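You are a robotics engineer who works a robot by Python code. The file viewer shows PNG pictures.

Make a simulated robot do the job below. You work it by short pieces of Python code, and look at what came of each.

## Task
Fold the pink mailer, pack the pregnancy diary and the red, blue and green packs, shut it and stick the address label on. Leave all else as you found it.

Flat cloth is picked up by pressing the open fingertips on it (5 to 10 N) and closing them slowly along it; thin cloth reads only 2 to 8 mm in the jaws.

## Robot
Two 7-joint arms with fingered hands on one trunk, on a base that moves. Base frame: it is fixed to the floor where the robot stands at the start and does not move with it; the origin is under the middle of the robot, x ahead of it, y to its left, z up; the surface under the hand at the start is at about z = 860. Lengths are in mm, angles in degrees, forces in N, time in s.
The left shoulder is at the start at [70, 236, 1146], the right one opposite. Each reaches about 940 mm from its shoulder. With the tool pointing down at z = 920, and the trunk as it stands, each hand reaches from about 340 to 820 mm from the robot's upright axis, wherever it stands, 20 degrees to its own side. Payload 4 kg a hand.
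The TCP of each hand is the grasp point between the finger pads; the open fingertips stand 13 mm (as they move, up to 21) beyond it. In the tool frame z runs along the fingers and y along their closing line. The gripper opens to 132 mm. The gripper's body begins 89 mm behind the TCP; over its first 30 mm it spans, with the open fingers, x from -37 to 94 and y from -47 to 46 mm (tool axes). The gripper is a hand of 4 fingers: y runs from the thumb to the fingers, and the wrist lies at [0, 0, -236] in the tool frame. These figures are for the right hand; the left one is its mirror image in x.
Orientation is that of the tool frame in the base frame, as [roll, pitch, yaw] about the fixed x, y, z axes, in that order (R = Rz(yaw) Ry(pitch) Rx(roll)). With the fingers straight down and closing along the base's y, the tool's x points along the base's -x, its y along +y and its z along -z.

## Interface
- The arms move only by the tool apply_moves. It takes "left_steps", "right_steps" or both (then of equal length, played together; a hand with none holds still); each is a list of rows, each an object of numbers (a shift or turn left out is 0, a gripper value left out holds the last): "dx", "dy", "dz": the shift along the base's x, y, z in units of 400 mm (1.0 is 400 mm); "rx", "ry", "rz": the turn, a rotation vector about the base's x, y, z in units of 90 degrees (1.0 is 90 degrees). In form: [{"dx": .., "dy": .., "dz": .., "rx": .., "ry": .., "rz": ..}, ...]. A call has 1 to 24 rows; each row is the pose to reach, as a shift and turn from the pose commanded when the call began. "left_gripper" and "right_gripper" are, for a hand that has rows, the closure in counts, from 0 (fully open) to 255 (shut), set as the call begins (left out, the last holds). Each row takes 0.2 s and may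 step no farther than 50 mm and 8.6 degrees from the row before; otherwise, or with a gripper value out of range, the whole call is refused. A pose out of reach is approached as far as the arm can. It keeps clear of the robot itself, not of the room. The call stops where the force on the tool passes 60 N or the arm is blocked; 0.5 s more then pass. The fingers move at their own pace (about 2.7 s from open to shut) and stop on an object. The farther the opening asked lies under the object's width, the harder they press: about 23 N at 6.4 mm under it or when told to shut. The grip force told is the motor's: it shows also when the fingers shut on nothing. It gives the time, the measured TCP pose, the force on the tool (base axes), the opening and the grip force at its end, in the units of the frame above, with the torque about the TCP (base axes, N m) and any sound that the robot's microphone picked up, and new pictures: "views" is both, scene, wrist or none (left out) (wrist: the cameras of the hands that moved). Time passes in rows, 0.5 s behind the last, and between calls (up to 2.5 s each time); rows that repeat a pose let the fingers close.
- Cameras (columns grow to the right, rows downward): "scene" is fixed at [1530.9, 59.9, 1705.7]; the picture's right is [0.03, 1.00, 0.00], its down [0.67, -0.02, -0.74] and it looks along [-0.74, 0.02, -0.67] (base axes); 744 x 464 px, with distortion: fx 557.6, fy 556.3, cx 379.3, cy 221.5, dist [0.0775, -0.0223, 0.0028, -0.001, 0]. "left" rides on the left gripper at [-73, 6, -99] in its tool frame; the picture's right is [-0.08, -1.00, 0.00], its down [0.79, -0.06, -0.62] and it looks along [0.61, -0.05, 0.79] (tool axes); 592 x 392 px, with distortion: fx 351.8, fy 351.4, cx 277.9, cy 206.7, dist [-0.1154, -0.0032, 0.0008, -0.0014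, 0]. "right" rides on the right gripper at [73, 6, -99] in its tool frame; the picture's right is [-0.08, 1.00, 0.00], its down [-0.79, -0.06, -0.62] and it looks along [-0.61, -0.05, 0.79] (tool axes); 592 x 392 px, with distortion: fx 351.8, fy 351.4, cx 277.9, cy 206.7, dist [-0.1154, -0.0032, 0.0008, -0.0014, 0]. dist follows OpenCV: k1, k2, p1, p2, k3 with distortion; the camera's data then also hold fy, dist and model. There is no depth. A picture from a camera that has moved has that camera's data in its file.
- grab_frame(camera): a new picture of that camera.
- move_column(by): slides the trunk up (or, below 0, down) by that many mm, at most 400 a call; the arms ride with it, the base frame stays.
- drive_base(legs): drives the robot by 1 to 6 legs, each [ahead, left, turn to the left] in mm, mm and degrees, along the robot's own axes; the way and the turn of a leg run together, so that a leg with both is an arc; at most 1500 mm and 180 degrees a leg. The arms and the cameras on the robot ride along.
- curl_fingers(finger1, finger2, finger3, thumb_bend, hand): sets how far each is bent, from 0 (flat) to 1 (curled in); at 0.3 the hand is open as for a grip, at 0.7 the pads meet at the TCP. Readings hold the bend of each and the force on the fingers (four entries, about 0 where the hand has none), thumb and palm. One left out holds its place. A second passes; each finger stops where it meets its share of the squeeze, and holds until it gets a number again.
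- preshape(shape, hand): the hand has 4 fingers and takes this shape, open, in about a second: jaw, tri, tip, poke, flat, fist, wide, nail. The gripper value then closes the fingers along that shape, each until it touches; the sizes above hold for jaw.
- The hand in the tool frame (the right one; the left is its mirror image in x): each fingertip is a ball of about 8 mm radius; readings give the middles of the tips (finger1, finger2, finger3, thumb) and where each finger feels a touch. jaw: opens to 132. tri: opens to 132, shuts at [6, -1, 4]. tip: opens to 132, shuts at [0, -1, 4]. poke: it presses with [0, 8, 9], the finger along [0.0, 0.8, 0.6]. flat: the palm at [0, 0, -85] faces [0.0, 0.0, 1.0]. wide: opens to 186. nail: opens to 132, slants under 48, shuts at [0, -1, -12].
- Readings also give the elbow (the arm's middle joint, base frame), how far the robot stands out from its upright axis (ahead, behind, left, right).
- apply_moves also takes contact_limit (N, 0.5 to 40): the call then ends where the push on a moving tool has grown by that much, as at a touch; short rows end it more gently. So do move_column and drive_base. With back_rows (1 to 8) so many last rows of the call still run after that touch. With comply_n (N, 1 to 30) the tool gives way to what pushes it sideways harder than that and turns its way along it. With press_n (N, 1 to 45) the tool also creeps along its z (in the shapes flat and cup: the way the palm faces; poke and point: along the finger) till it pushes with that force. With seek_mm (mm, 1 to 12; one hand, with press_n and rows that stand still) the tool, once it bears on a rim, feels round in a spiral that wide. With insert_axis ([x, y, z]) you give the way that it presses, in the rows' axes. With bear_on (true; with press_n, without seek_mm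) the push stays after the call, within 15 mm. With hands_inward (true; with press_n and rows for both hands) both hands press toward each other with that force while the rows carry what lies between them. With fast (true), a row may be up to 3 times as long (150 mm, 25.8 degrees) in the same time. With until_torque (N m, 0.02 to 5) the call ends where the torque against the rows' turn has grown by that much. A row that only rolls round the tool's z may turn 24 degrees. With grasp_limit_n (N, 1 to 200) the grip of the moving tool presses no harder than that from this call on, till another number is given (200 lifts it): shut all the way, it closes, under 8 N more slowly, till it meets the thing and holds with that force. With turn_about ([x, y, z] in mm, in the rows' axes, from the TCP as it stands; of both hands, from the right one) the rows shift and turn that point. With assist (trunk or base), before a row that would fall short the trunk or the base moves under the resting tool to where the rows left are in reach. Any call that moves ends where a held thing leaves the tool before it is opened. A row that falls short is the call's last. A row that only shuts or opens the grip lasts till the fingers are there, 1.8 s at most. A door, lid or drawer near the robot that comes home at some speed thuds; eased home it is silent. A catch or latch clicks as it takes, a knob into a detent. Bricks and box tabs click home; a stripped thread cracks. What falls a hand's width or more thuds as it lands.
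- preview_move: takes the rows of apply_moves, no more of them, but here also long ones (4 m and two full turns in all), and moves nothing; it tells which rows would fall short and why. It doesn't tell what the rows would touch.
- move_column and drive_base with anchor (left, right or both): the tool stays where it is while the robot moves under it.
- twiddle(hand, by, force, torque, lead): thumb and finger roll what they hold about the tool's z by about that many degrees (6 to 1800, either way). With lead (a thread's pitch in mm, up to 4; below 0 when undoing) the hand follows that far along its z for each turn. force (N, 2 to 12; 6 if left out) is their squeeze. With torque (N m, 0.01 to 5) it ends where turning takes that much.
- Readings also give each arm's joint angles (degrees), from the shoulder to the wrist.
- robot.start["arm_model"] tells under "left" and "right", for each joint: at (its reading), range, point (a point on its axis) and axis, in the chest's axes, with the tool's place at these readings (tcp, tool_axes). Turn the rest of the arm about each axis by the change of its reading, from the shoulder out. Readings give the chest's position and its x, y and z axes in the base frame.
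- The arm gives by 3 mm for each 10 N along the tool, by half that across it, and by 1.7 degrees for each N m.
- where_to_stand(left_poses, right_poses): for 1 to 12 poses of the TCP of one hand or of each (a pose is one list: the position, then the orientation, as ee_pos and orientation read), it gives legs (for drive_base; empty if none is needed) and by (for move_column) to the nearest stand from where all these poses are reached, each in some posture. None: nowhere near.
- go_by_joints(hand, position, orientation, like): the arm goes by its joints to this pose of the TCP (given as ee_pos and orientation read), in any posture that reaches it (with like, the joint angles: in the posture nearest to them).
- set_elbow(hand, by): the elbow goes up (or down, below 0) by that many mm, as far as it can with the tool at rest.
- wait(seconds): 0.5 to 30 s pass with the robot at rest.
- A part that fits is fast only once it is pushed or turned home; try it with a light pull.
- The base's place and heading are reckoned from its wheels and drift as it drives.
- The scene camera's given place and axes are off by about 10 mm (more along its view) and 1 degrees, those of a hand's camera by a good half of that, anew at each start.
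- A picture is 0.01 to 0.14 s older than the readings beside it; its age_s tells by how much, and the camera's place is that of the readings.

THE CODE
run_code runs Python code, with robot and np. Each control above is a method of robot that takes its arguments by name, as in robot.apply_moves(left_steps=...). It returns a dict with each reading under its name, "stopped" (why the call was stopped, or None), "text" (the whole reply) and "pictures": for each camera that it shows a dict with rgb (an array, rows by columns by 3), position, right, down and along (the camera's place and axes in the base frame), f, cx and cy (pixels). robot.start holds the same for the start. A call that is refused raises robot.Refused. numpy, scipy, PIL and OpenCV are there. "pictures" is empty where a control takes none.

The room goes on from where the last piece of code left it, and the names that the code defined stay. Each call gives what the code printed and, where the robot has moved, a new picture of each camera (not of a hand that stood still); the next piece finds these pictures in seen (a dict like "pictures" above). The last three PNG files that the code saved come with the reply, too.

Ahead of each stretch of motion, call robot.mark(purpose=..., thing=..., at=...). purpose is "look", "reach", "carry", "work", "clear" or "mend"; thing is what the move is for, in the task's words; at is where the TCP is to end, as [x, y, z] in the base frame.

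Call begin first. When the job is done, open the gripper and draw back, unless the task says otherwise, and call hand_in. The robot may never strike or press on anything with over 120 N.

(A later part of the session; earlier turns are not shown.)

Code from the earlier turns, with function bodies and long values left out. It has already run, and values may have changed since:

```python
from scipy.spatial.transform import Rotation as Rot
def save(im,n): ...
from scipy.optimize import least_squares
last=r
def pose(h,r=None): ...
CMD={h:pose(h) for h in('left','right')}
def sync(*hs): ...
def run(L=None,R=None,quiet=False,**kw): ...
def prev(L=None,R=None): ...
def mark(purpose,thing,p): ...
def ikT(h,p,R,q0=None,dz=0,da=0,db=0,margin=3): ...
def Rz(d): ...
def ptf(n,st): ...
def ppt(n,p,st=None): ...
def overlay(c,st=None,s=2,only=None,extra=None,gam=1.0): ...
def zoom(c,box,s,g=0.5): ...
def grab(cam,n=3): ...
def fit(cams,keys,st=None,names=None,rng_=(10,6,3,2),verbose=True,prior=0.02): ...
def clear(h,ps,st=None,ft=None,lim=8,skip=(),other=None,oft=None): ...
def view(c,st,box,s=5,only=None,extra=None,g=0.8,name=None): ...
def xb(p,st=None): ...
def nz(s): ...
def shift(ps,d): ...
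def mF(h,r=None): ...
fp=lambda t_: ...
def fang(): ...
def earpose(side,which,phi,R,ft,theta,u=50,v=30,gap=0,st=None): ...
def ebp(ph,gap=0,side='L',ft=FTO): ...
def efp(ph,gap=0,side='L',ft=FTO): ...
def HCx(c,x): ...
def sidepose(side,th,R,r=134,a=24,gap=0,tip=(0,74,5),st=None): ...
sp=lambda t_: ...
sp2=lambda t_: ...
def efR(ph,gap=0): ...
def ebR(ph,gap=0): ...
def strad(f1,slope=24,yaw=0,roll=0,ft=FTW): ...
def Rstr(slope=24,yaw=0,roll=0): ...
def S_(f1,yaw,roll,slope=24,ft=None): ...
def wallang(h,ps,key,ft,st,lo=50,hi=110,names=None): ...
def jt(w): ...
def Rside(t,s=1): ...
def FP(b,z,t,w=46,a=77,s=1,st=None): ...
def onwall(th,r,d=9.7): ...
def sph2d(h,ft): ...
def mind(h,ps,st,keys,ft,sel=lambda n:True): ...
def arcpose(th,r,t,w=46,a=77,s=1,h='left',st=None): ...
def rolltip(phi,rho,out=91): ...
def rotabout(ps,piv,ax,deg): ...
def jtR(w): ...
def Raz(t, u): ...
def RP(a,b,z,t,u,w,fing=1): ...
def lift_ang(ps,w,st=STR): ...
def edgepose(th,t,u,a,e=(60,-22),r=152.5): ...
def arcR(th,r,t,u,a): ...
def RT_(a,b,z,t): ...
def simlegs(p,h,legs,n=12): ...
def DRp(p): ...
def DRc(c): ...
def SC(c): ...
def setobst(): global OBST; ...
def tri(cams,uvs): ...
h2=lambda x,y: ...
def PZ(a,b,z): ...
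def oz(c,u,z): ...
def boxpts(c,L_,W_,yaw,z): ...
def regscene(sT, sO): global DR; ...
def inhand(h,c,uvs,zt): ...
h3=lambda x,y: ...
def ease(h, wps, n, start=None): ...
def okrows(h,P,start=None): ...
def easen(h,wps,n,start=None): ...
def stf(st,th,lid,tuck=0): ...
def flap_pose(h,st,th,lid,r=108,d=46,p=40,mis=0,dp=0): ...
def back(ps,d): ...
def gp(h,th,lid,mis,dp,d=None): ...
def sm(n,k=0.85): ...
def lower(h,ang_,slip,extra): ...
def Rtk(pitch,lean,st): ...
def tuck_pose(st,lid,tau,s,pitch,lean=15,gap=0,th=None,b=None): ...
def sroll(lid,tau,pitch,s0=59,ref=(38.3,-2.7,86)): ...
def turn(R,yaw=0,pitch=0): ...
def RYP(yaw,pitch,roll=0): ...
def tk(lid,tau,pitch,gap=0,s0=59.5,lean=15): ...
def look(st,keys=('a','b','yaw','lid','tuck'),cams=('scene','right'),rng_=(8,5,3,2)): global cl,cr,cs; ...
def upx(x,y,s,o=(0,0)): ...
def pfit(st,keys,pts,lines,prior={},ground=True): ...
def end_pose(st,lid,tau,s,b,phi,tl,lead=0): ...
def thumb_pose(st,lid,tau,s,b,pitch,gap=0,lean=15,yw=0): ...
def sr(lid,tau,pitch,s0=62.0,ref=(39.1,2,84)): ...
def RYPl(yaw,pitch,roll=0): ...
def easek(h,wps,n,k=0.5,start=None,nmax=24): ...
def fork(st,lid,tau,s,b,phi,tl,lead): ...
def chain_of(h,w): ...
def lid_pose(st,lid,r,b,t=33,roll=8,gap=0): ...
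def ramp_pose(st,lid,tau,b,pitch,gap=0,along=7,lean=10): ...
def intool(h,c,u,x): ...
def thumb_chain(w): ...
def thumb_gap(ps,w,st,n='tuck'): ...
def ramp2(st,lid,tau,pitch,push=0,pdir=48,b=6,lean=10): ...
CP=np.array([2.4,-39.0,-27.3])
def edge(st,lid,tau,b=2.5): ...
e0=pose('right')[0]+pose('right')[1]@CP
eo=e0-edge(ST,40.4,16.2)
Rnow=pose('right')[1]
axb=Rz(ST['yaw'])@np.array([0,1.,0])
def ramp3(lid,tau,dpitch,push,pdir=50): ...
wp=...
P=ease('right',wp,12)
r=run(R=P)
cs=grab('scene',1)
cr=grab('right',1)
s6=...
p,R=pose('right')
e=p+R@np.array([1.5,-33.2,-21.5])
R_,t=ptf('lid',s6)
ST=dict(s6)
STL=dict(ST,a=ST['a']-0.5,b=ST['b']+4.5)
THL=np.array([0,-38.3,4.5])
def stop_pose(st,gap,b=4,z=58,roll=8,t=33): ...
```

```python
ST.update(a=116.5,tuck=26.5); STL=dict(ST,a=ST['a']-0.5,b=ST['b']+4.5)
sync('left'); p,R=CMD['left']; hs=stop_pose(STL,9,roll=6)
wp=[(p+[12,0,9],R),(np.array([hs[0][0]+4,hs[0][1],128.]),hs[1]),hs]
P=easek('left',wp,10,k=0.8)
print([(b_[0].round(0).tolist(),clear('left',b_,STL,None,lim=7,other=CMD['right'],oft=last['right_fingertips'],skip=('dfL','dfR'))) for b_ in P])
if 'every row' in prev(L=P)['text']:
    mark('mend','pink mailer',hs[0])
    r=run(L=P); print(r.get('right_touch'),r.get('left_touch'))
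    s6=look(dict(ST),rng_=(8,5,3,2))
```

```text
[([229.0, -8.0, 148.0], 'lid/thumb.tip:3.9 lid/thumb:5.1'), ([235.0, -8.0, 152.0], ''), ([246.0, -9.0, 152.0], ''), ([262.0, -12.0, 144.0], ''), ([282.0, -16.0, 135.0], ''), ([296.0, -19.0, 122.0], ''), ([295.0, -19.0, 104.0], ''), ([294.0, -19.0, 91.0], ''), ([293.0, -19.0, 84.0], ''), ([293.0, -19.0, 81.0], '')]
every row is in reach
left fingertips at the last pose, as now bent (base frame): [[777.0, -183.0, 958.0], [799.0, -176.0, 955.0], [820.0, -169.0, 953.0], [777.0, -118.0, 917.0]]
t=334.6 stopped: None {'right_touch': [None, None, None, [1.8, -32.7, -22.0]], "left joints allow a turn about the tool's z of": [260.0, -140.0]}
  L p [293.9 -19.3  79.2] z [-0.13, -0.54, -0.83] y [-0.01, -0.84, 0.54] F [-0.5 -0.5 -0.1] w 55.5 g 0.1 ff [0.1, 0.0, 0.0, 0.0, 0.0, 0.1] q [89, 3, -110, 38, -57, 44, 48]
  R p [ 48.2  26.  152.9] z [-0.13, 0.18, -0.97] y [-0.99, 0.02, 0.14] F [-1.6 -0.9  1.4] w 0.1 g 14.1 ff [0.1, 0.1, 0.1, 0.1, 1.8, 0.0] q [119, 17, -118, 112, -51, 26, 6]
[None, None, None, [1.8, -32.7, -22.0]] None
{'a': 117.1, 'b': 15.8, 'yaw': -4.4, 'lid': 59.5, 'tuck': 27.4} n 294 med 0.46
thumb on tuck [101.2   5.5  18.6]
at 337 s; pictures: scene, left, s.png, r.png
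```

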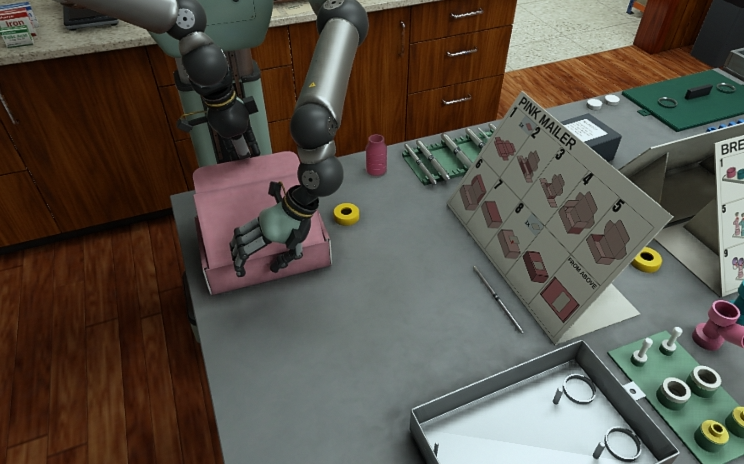

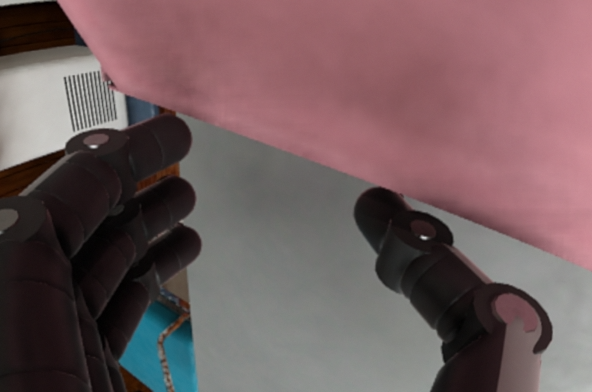

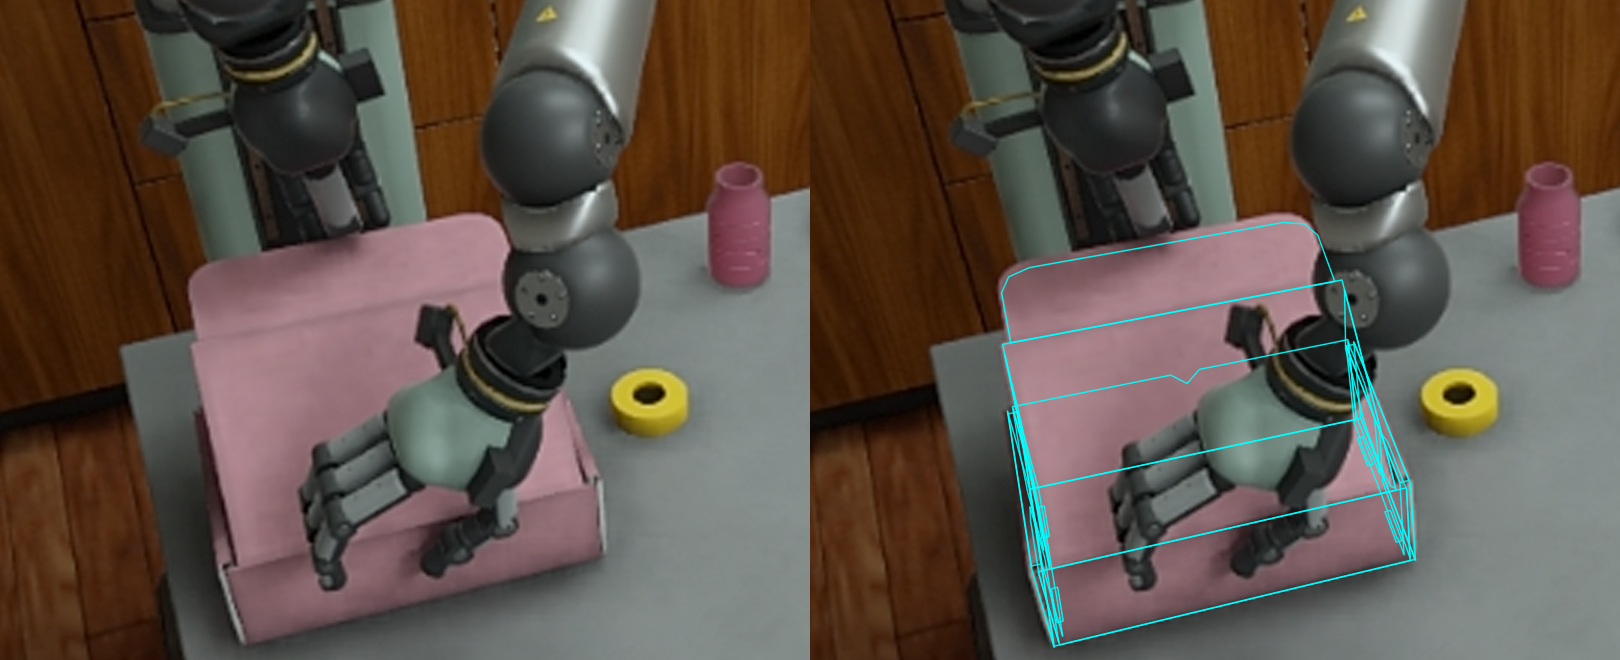

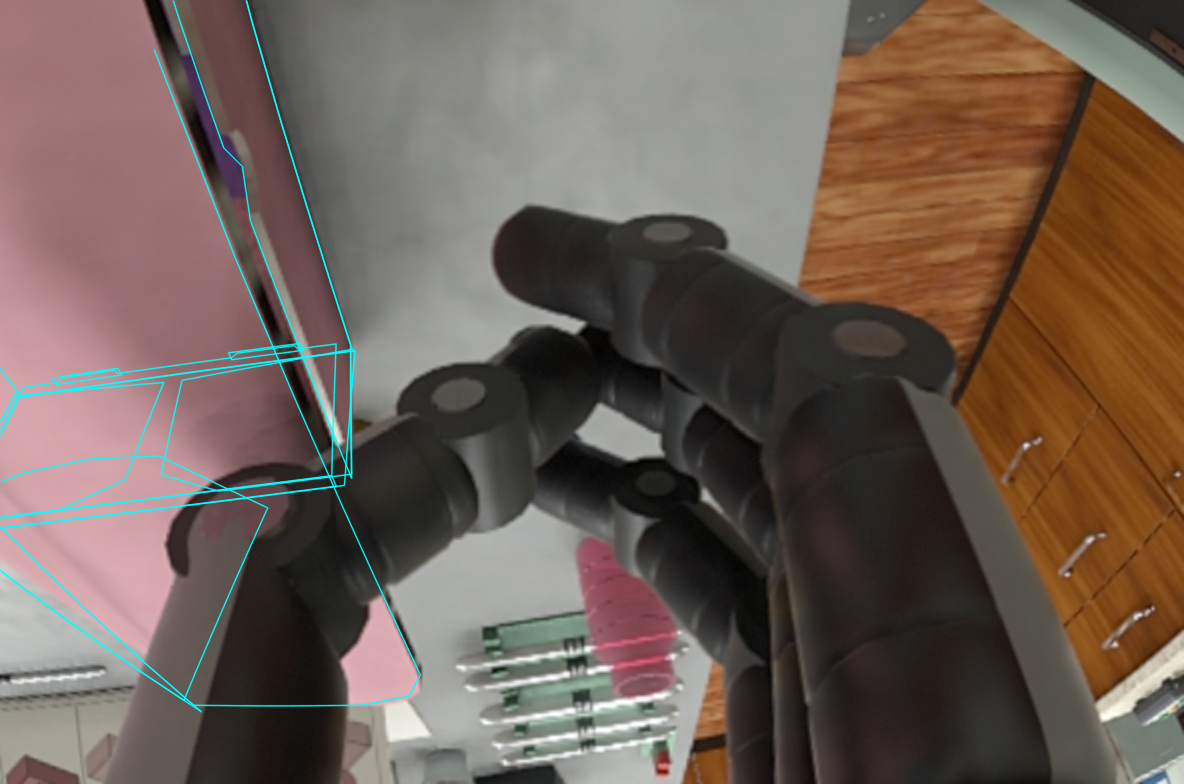

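```python
sync('left'); p,R=CMD['left']; ua=Rz(ST['yaw'])@np.array([1.,0,0])
mark('work','pink mailer',p-ua*10)
r=run(L=[(p-ua*d,R) for d in (6,9,11,13)],contact_limit=3); print(pose('left')[0]-p,r.get('left_touch'),r.get('right_touch'))
cr=grab('right',1); cs=grab('scene',1)
print([intool('right',cr,u,x) for u,x in [((458,394),10),((243,512),12)]])
s6=fit([cs],['a','b','yaw'],dict(ST,lid=60.1,tuck=22.4),names=['back','outL','outR'],rng_=(4,3,2))
save(zoom(cr,(0,140,330,392),4,0.5),'r.png')
```

```text
t=338.4 stopped: stopped in row 4 (left hand): the force on the tool changed by as much as was asked; the commanded pose now lies on the row's line, as far along as the tool got {'left_touch': [None, None, None, [-9.9, -43.9, -16.7]], 'right_touch': [None, None, None, [1.6, -32.9, -21.9]], "left joints allow a turn about the tool's z of": [260.0, -150.0], 'stopped in row 4 (left hand)': "the force on the tool changed by as much as was asked; the commanded pose now lies on the row's line, as far along as the tool got"}
  L p [285.  -17.8  81.1] z [-0.13, -0.54, -0.83] y [-0.01, -0.84, 0.54] F [ 1.6 -0.6 -0.5] w 55.4 g 0.1 ff [0.0, 0.1, 0.0, 0.0, 1.0, 0.0] q [89, 6, -106, 44, -58, 39, 49]
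  R p [ 48.2  26.1 153. ] z [-0.13, 0.18, -0.97] y [-0.99, 0.02, 0.14] F [-2.4 -0.3  2.4] w 0.1 g 13.7 ff [0.0, 0.0, 0.0, 0.0, 2.8, 0.0] q [119, 17, -118, 112, -51, 26, 6]
[-8.9  1.5  1.9] [None, None, None, [-9.9, -43.9, -16.7]] [None, None, None, [1.6, -32.9, -21.9]]
[array([ 10. , -10.9, -15.7]), array([ 12. , -34.6, -40.5])]
{'a': 116.2, 'b': 16.5, 'yaw': -3.8} n 124 med 0.3
at 339 s; pictures: scene, left, r.png
```

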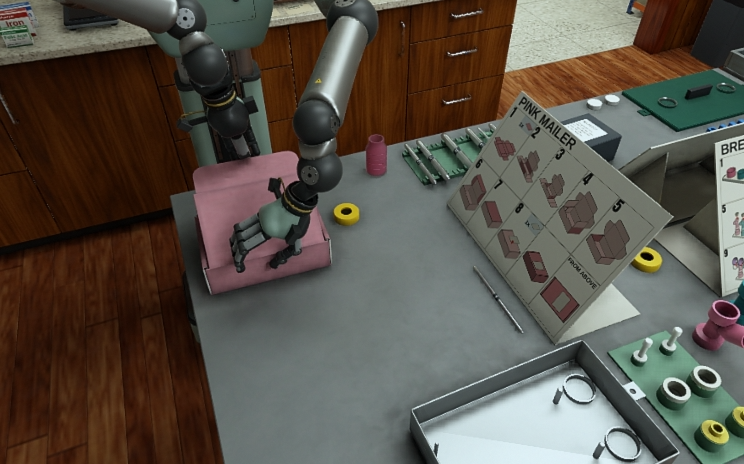

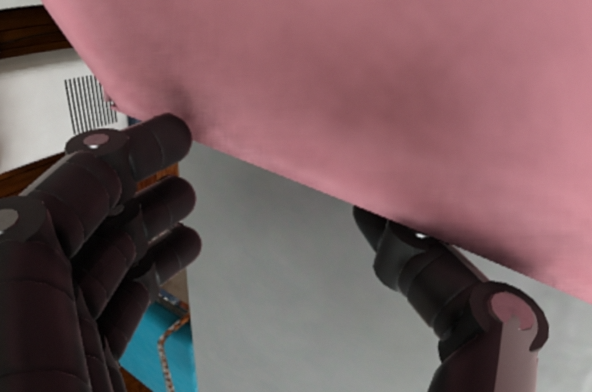

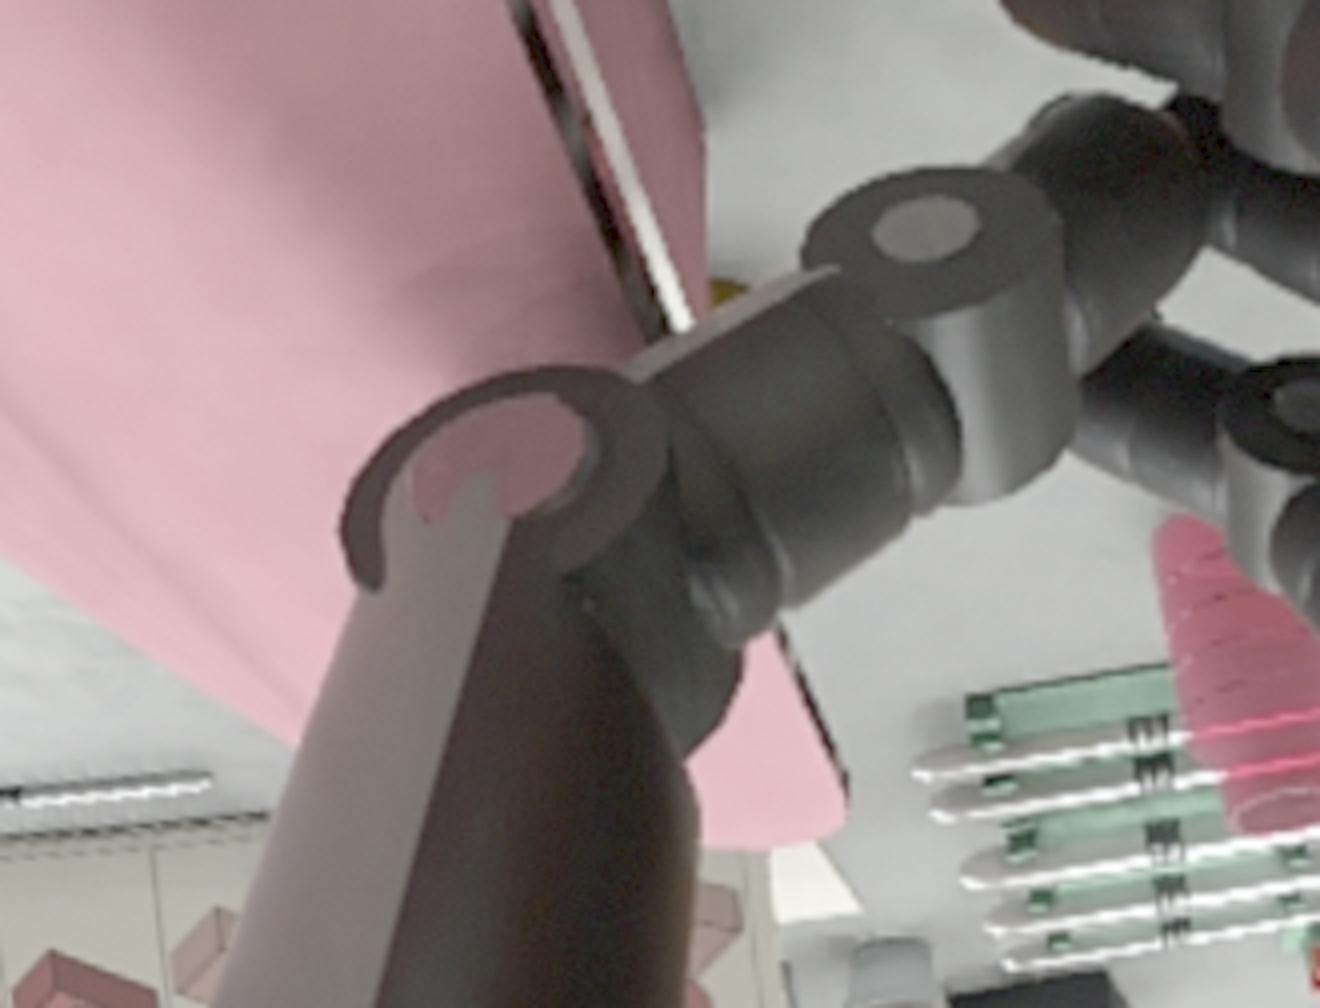

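```python
ST=dict(s6,a=116.0,yaw=-4.0); STL=dict(ST,a=ST['a']-0.5,b=ST['b']+4.5); sync('right')
CP=np.array([1.6,-32.9,-21.9]); HUB=np.array([1.6,-34.6,-40.5])
def edge(st,lid,tau,b=1.7): return ppt('tuck',np.array([[377+66.5,b,-1.0]]),dict(st,lid=lid,tuck=tau))[0]
e0=pose('right')[0]+pose('right')[1]@CP; eo=e0-edge(ST,60.1,23); print(eo); Rnow=pose('right')[1]; axb=Rz(ST['yaw'])@np.array([0,1.,0])
wp=[ramp3(*x,pdir=32) for x in [(60,23.5,-4,4.0),(59.5,30,-8,6.0),(59,42,-11,5),(58.5,54,-12,4),(58.5,65,-12,3.5),(58.5,75,-12,3.2)]]
P=ease('right',wp,12); print(P[-1][0],okrows('right',P))
if 'every row' in prev(R=P)['text']:
    mark('work','tuck flap of the pink mailer',P[-1][0])
    r=run(R=P); print(r['right_fingertips'],r.get('right_touch'),r.get('left_touch'))
    cs=grab('scene',1); cr=grab('right',1)
    s6=fit([cs],['a','b','yaw'],ST,names=['back','outL','outR'],rng_=(6,4,3,2))
    def solve_tip(st,e,L=66.5):
        f=lambda x:(ppt('tuck',np.array([[377+L,0,-1.]]),dict(st,lid=x[0],tuck=x[1]))[0]-e)@np.c_[Rz(st['yaw'])[:,0],[0,0,1]]
        return least_squares(f,[58,70]).x
    tc=np.array(r['right_touch'][3]); x=solve_tip(s6,pose('right')[0]+pose('right')[1]@tc); print(x); s6.update(lid=x[0],tuck=x[1])
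    view(cs,s6,(130,80,400,320),s=3,name='s.png'); save(overlay(cr,s6,s=2,gam=0.6),'r.png')
```

```text
[ 0.  -0.6 -1.6]
[71.2 24.5 92.8] True
every row is in reach
right fingertips at the last pose, as now bent (base frame): [[572.0, -205.0, 946.0], [554.0, -186.0, 946.0], [557.0, -162.0, 954.0], [565.0, -184.0, 952.0]]
t=341.6 stopped: None {'left_touch': [None, None, None, [-8.8, -44.6, -17.8]], 'right_touch': [None, None, None, [2.3, -30.5, -20.9]], "right joints allow a turn about the tool's z of": [170.0, -190.0]}
  L p [285.8 -17.1  80.5] z [-0.13, -0.54, -0.83] y [-0.01, -0.84, 0.54] F [2.3 0.9 0.1] w 55.6 g 0.2 ff [0.1, 0.0, 0.0, 0.0, 3.6, 0.0] q [89, 6, -106, 44, -58, 39, 49]
  R p [69.7 25.6 93.8] z [0.08, 0.17, -0.98] y [-1.0, 0.02, -0.07] F [-2.   0.2  1.3] w 0.1 g 14.0 ff [0.0, 0.1, 0.0, 0.1, 3.0, 0.1] q [114, 15, -122, 116, -49, 6, 6]
[[23.4, 0.5, 3.4], [0.9, 11.8, 7.8], [-23.3, -0.8, 3.0], [-0.6, 0.7, 1.9]] [None, None, None, [2.3, -30.5, -20.9]] [None, None, None, [-8.8, -44.6, -17.8]]
{'a': 118.2, 'b': 16.5, 'yaw': -3.6} n 123 med 0.28
[60.4 72.2]
at 342 s; pictures: scene, right, s.png, r.png
```

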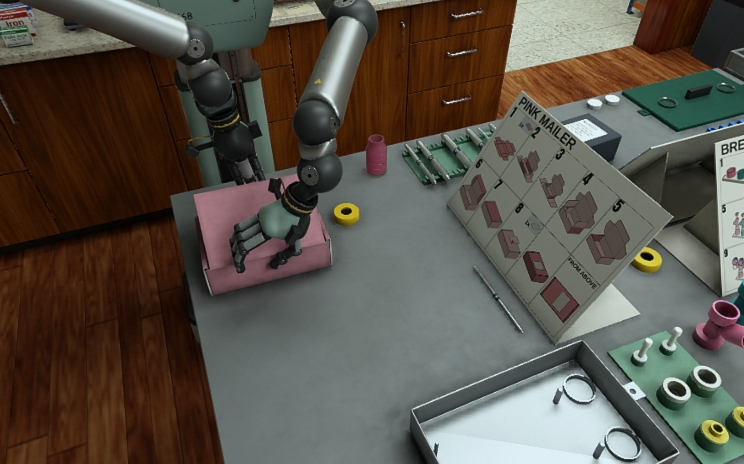

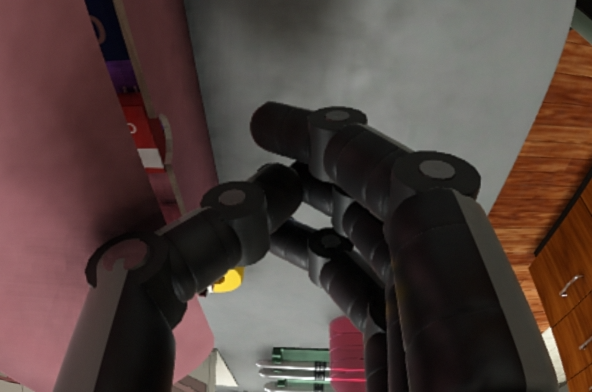

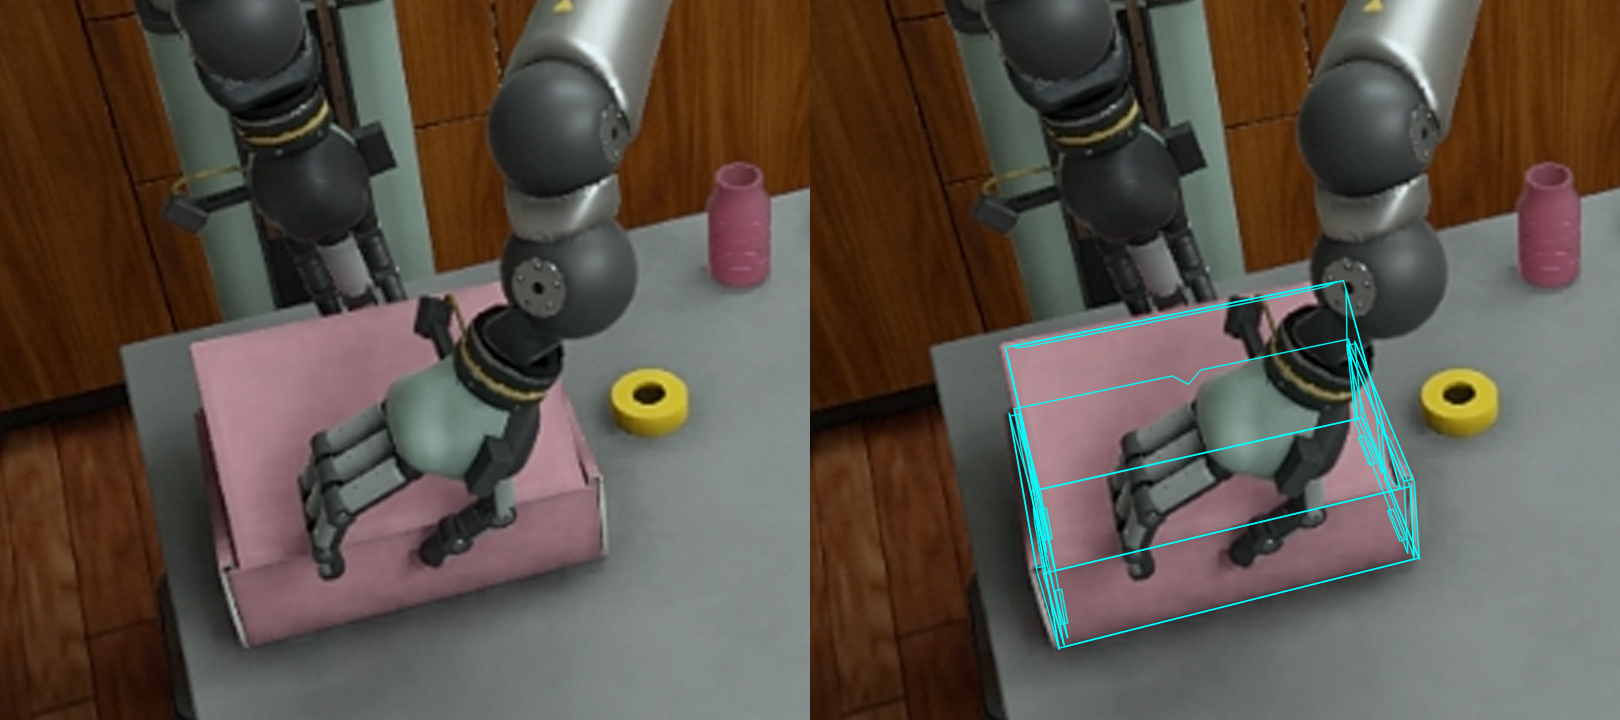

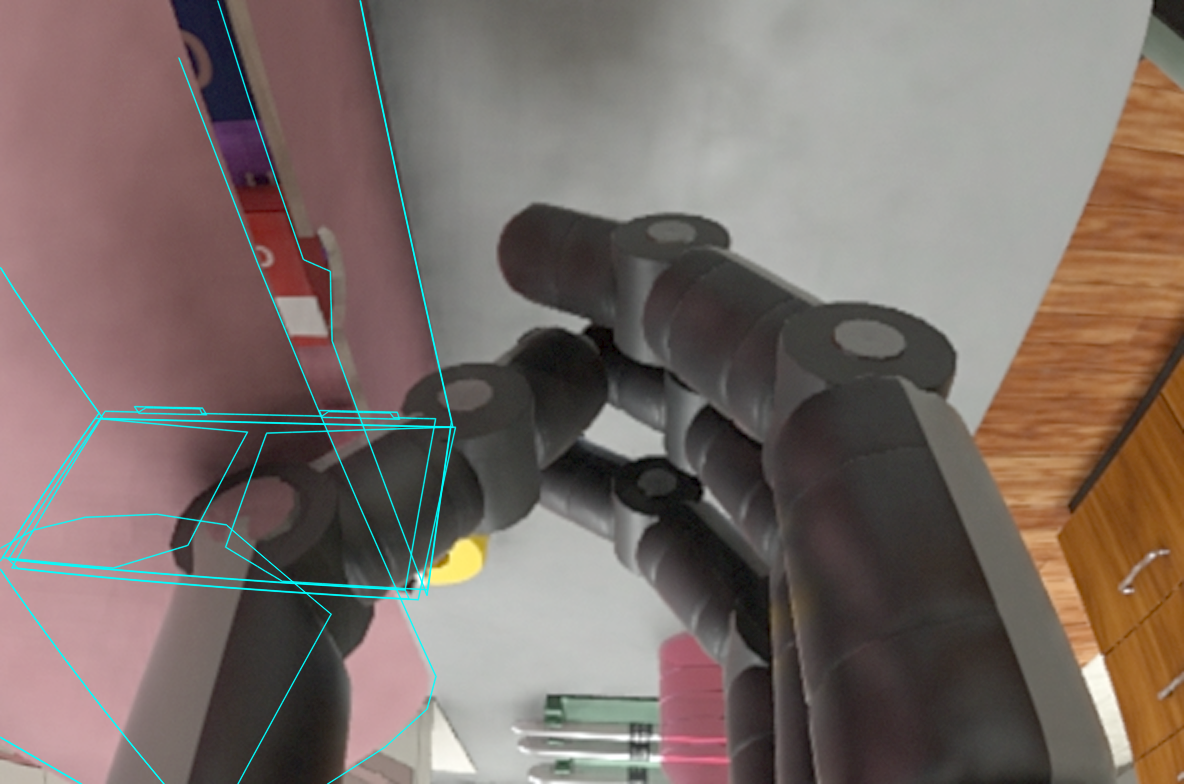

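```python
ST=dict(s6,front=85.5); STL=dict(ST,a=ST['a']-0.5,b=ST['b']+4.5); sync('right'); p,Rnow=pose('right')
HUB=np.array([2.3,-33.2,-40.3]); R_,t=ptf('tuck',ST); hl=(p+Rnow@HUB-t)@R_-[377,0,0]; print('hub',hl.round(1))
def hub_pose(lid,tau,s,u,dp):
    R=Rot.from_rotvec(axb*np.radians(dp)).as_matrix()@Rnow
    c=ppt('tuck',np.array([[377+s,hl[1],-u]]),dict(ST,lid=lid,tuck=tau))[0]; return c-R@HUB,R
def hs_(lid,tau,dp): return 52-11.6*np.radians(lid+tau+dp-60.4-83)
K=[(60.4,78,(hl[0]+52)/2,(-hl[2]+13.1)/2,0),(60.4,84,51.8,13.0,0)]+[(l_,t_,hs_(l_,t_,d_),12.8,d_) for l_,t_,d_ in[(60.8,92,3),(61.5,99,6),(63,105,9)]]
KE=[(l_,t_,hs_(l_,t_,d_),12.8,d_) for l_,t_,d_ in[(66,104,11),(69,102,13),(71,100,14)]]
def fw_gap(ps,st):
    Kp=np.array([[2.3,-33.2,-40.3],[2,-9.5,-15.7],[0,0.7,1.9]]); C_=np.vstack([np.linspace(Kp[0],Kp[1],12),np.linspace(Kp[1],Kp[2],6)]); X=ps[0]+C_@ps[1].T
    R_,t=ptf('front',st); Xl=(X-t)@R_; d=np.hypot(np.maximum(-Xl[:,0]-74,0),Xl[:,2])-11.6-1.5; return d.min().round(1)
for k in K+KE:
    ps=hub_pose(*k); s2=dict(ST,lid=k[0],tuck=k[1]); print(np.round(k,1),ps[0].round(0),'edge',xb(ppt('tuck',np.array([[443.5,0,-1.5]]),s2)[0]).round(0),'wall gap',fw_gap(ps,s2),clear('right',ps,s2,None,lim=9,other=CMD['left'],oft=last['left_fingertips'],skip=('tuck',)))
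P=ease('right',[hub_pose(*k) for k in K],8)
if 'every row' in prev(R=P)['text']:
    mark('work','tuck flap of the pink mailer',P[-1][0])
    r=run(R=P); print(r['right_fingertips'],r.get('right_touch'),r.get('left_touch'))
    cs=grab('scene',1); cr=grab('right',1)
    s6=fit([cs,cr],['a','b','yaw','lid','tuck'],dict(ST,lid=63,tuck=103),names=['back','outL','outR','lid','tuck','front'],rng_=(6,4,3,2))
    view(cs,s6,(130,80,400,320),s=3,name='s.png'); save(overlay(cr,s6,s=2,gam=0.6),'r.png')
```

```text
hub [ 53.2  -1.7 -15. ]
[60.4 78.  52.6 14.1  0. ] [73. 25. 89.] edge [-16.   0. 112.] wall gap 27.4 
[60.4 84.  51.8 13.   0. ] [78. 25. 84.] edge [-11.   0. 107.] wall gap 21.2 
[60.8 92.  49.5 12.8  3. ] [82. 25. 81.] edge [ -3.  -0. 100.] wall gap 15.8 front/thumb:8.3
[61.5 99.  47.3 12.8  6. ] [84. 25. 78.] edge [ 4. -0. 94.] wall gap 11.3 front/thumb:4.0
[ 63.  105.   45.2  12.8   9. ] [86. 25. 75.] edge [10. -0. 88.] wall gap 7.1 front/thumb:0.5
[ 66.  104.   44.4  12.8  11. ] [83. 25. 70.] edge [ 8. -0. 81.] wall gap 4.1 front/thumb:-1.5 lid/thumb:7.2
[ 69.  102.   43.8  12.8  13. ] [79. 25. 64.] edge [ 6. -0. 73.] wall gap 1.0 front/thumb:-1.9 lid/thumb:5.1
[ 71.  100.   43.6  12.8  14. ] [77. 25. 60.] edge [ 4. -0. 68.] wall gap -1.3 front/thumb:-3.7 lid/thumb:4.3 lid/body:8.4
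every row is in reach
right fingertips at the last pose, as now bent (base frame): [[587.0, -200.0, 928.0], [568.0, -182.0, 928.0], [573.0, -157.0, 937.0], [579.0, -179.0, 935.0]]
t=346.6 stopped: None {'left_touch': [None, None, None, [-9.4, -44.2, -17.1]], 'right_touch': [None, None, None, [1.8, -46.4, -38.0]], "right joints allow a turn about the tool's z of": [180.0, -180.0]}
  L p [285.8 -16.7  80.6] z [-0.13, -0.54, -0.83] y [-0.01, -0.84, 0.54] F [3.4 0.1 0.3] w 55.0 g 0.1 ff [0.0, 0.0, 0.1, 0.0, 3.8, 0.0] q [89, 6, -106, 44, -58, 39, 49]
  R p [87.4 24.8 77.1] z [-0.07, 0.17, -0.98] y [-1.0, 0.02, 0.08] F [-4.  -0.1  3.4] w 0.1 g 14.4 ff [0.1, 0.1, 0.0, 0.1, 4.5, 0.0] q [111, 14, -124, 105, -47, 17, 0]
[[23.0, 0.6, 3.3], [0.9, 11.8, 7.8], [-22.5, 1.0, 3.0], [-0.6, 0.7, 1.9]] [None, None, None, [1.8, -46.4, -38.0]] [None, None, None, [-9.4, -44.2, -17.1]]
{'a': 117.9, 'b': 14.3, 'yaw': -3.3, 'lid': 57.4, 'tuck': 89.7} n 243 med 0.28
at 347 s; pictures: scene, right, s.png, r.png
```

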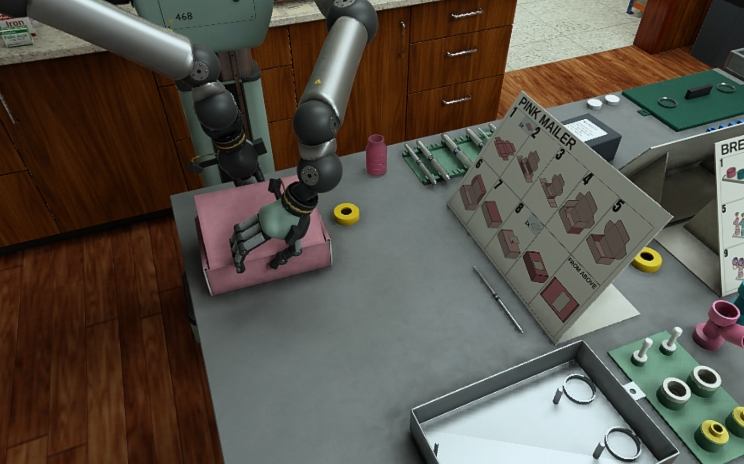

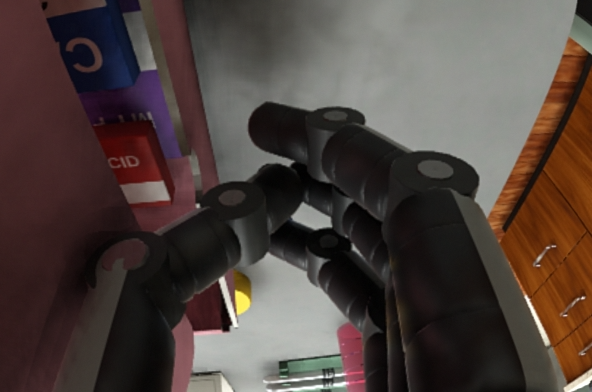

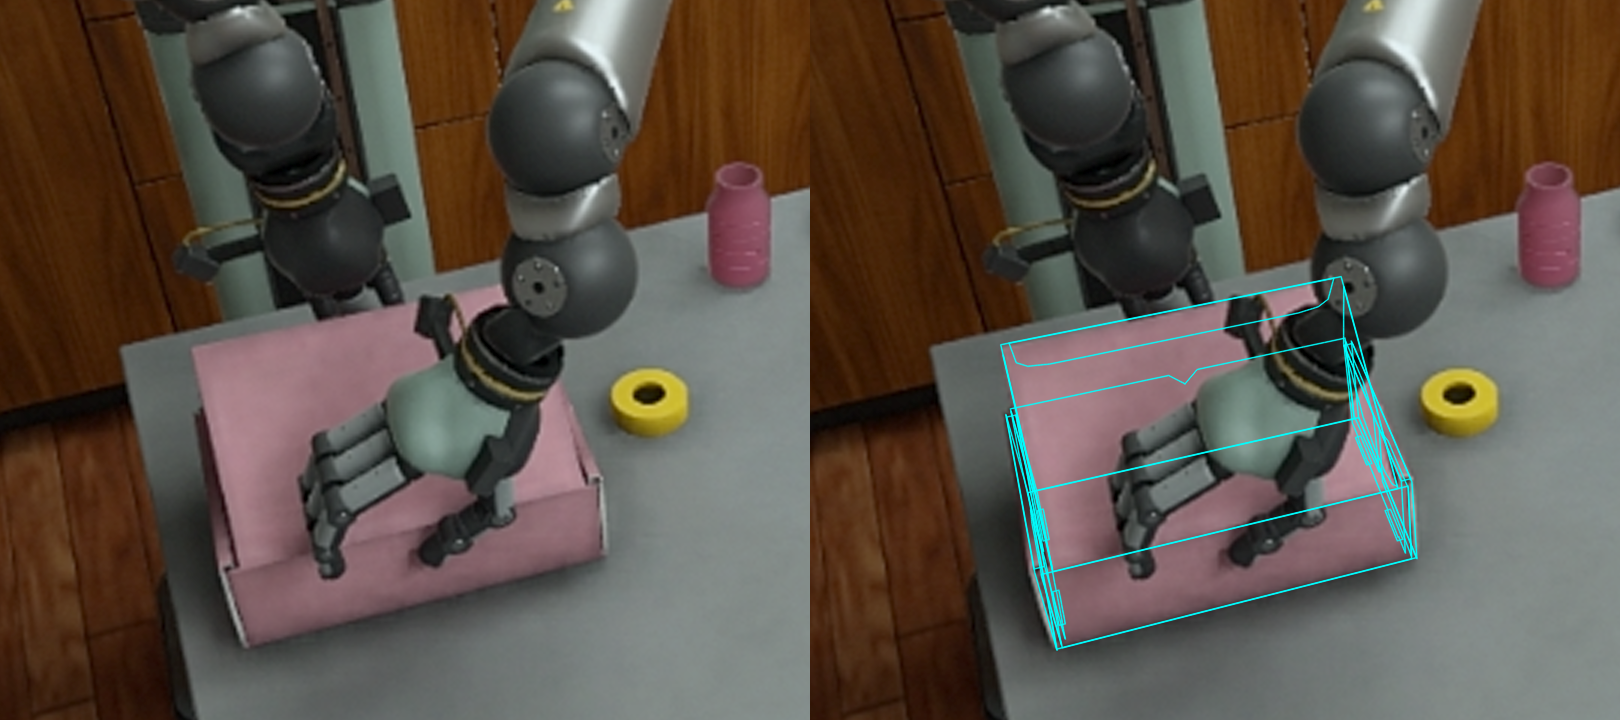

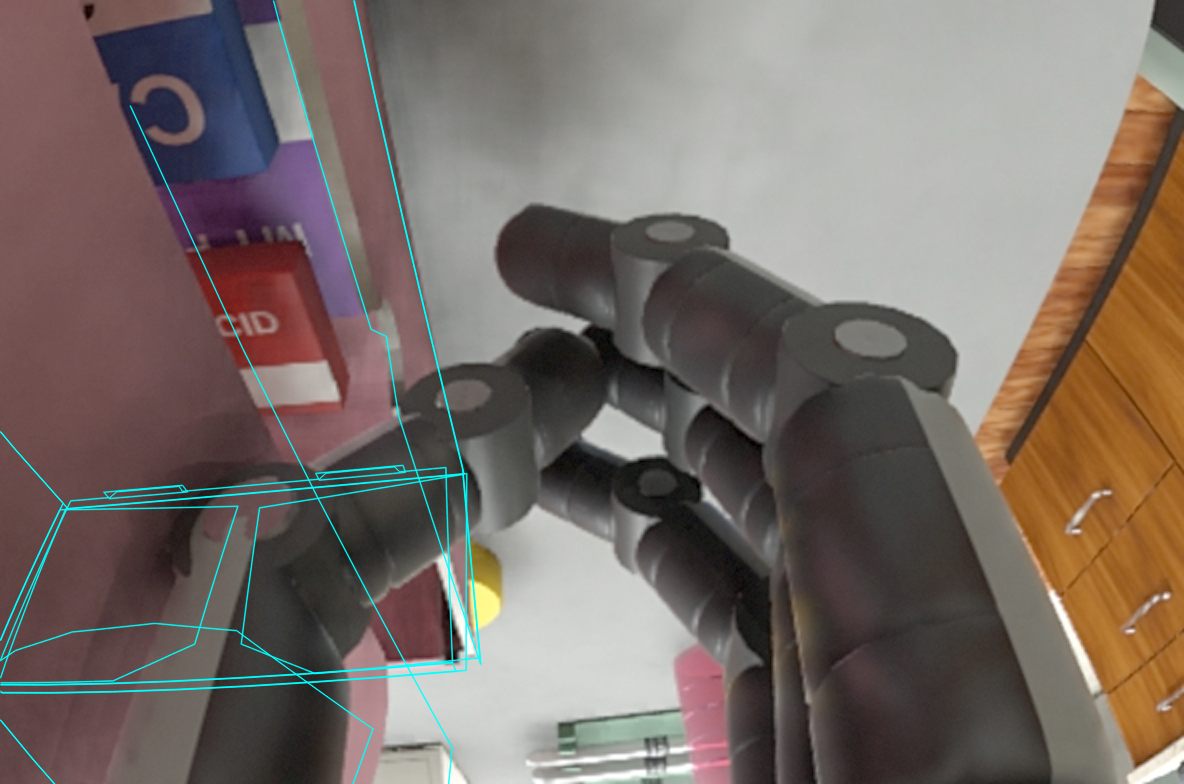

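```python
Z0=np.zeros(3)
pts_=[(cs,Z0,'lid',(377,-110,-1.5),upx(193,349,3,(130,80))),(cs,Z0,'back',(153.5,-117,-1.5),upx(247,647,3,(130,80))),(cs,Z0,'back',(153.5,117,-1.5),upx(604,556,3,(130,80))),(cs,Z0,'back',(227.5,-117,-1.5),upx(229,573,3,(130,80))),(cs,Z0,'back',(227.5,117,-1.5),upx(598,486,3,(130,80)))]
lines_=[(cr,Z0,'tuck',(444,-1.5),upx(*u,2)) for u in[(87,22),(158,187),(240,378)]]+[(cr,Z0,'front',(-74,1.5),upx(*u,2)) for u in[(280,20),(335,200),(440,570)]]+[(cr,Z0,'front',(0,-1.5),upx(*u,2)) for u in[(357,10),(415,270)]]
s7=pfit(dict(ST,lid=63,tuck=105),['a','b','yaw','front','lid','tuck'],pts_,lines_,prior={'lid':(62.5,1.5)},ground=False)
p,R=pose('right'); R_,t=ptf('tuck',s7); print('touch',((p+R@np.array([1.8,-46.4,-38.0])-t)@R_-[377,0,0]).round(1))
print('edge',xb(ppt('tuck',np.array([[444,-85,-1.5],[444,85,-1.5]]),s7),s7),'wall inner top',xb(ppt('front',np.array([[-74,50,1.5]]),s7),s7))
save(overlay(cr,s7,s=2,gam=0.6),'r.png')
```

```text
{'a': 119.1, 'b': 16.0, 'yaw': -4.3, 'front': 83.9, 'lid': 62.4, 'tuck': 104.2} [ 0.4  0.   0.9  0.7 -0.9  2.4 -0.1  0.7 -0.1  1.6 -0.  -1.   1.8  0.7 -2.   0.6  1.4 -0.5 -0.1]
touch [44.3  0.7  0.5]
edge [[  8.8 -85.   89.4]
 [  8.8  85.   89.4]] wall inner top [[-6.3 50.  76.2]]
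at 347 s; pictures: r.png
```

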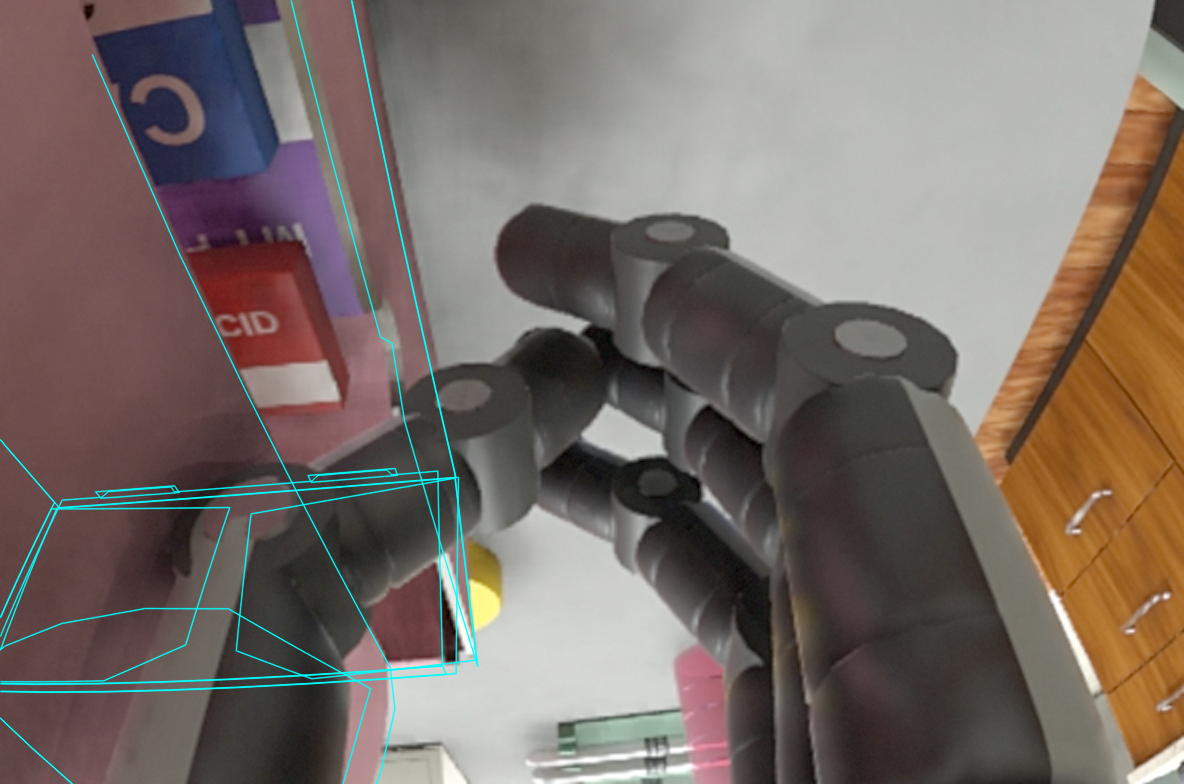

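```python
ST=dict(s7,a=118.6); STL=dict(ST,a=ST['a']-0.5,b=ST['b']+4.5); sync('right'); p,Rnow=pose('right')
R_,t=ptf('tuck',ST); hl=(p+Rnow@HUB-t)@R_-[377,0,0]; print(hl)
KE=[(l_,t_,hl[0]-11.6*np.radians(l_+t_+d_-62.4-104.2),-hl[2]-0.5,d_) for l_,t_,d_ in[(66,103.5,2),(69.5,102,4),(73,100,6)]]
for k in KE:
    ps=hub_pose(*k); s2=dict(ST,lid=k[0],tuck=k[1]); print(np.round(k,1),ps[0].round(0),'edge',xb(ppt('tuck',np.array([[443.5,0,-1.5]]),s2)[0]).round(0),'wall gap',fw_gap(ps,s2))
P=ease('right',[hub_pose(*k) for k in KE],6)
mark('work','tuck flap of the pink mailer',P[-1][0])
r=run(R=P); print(P[-1][0],r['right_fingertips'],r.get('right_touch'),r.get('left_touch'))
cs=grab('scene',1); cr=grab('right',1); s2=dict(ST,lid=72,tuck=100)
view(cs,s2,(130,100,400,320),s=3,name='s.png'); save(np.hstack([zoom(cr,(0,0,300,392),2,0.55),overlay(cr,s2,s=2,gam=0.55)[:,:600]]),'r.png')
```

```text
[ 44.8  -0.8 -12.3]
[ 66.  103.5  43.8  11.8   2. ] [84. 25. 70.] edge [ 8. -0. 81.] wall gap 2.8
[ 69.5 102.   43.   11.8   4. ] [81. 25. 63.] edge [ 6. -0. 72.] wall gap -1.4
[ 73.  100.   42.3  11.8   6. ] [77. 26. 56.] edge [ 4.  0. 63.] wall gap -6.3
t=349.4 stopped: None {'left_touch': [None, None, None, [-9.2, -45.0, -17.3]], 'right_touch': [None, None, None, [0.3, -46.7, -43.1]], "right joints allow a turn about the tool's z of": [190.0, -180.0]}
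  L p [285.7 -17.   80.5] z [-0.13, -0.54, -0.83] y [-0.01, -0.84, 0.54] F [ 2.4  0.7 -0.2] w 55.2 g 0.0 ff [0.0, 0.1, 0.0, 0.1, 3.0, 0.1] q [89, 6, -106, 44, -58, 39, 49]
  R p [78.2 25.9 54.5] z [-0.18, 0.18, -0.97] y [-0.98, 0.03, 0.18] F [-2.9 -0.2  1.1] w 0.1 g 14.2 ff [0.0, 0.0, 0.0, 0.1, 2.0, 0.0] q [107, 13, -125, 101, -47, 22, -2]
[77.4 25.6 56.1] [[23.0, 0.6, 3.3], [0.9, 11.8, 7.8], [-23.1, -0.2, 2.0], [-0.6, 0.7, 1.9]] [None, None, None, [0.3, -46.7, -43.1]] [None, None, None, [-9.2, -45.0, -17.3]]
at 350 s; pictures: scene, right, s.png, r.png
```

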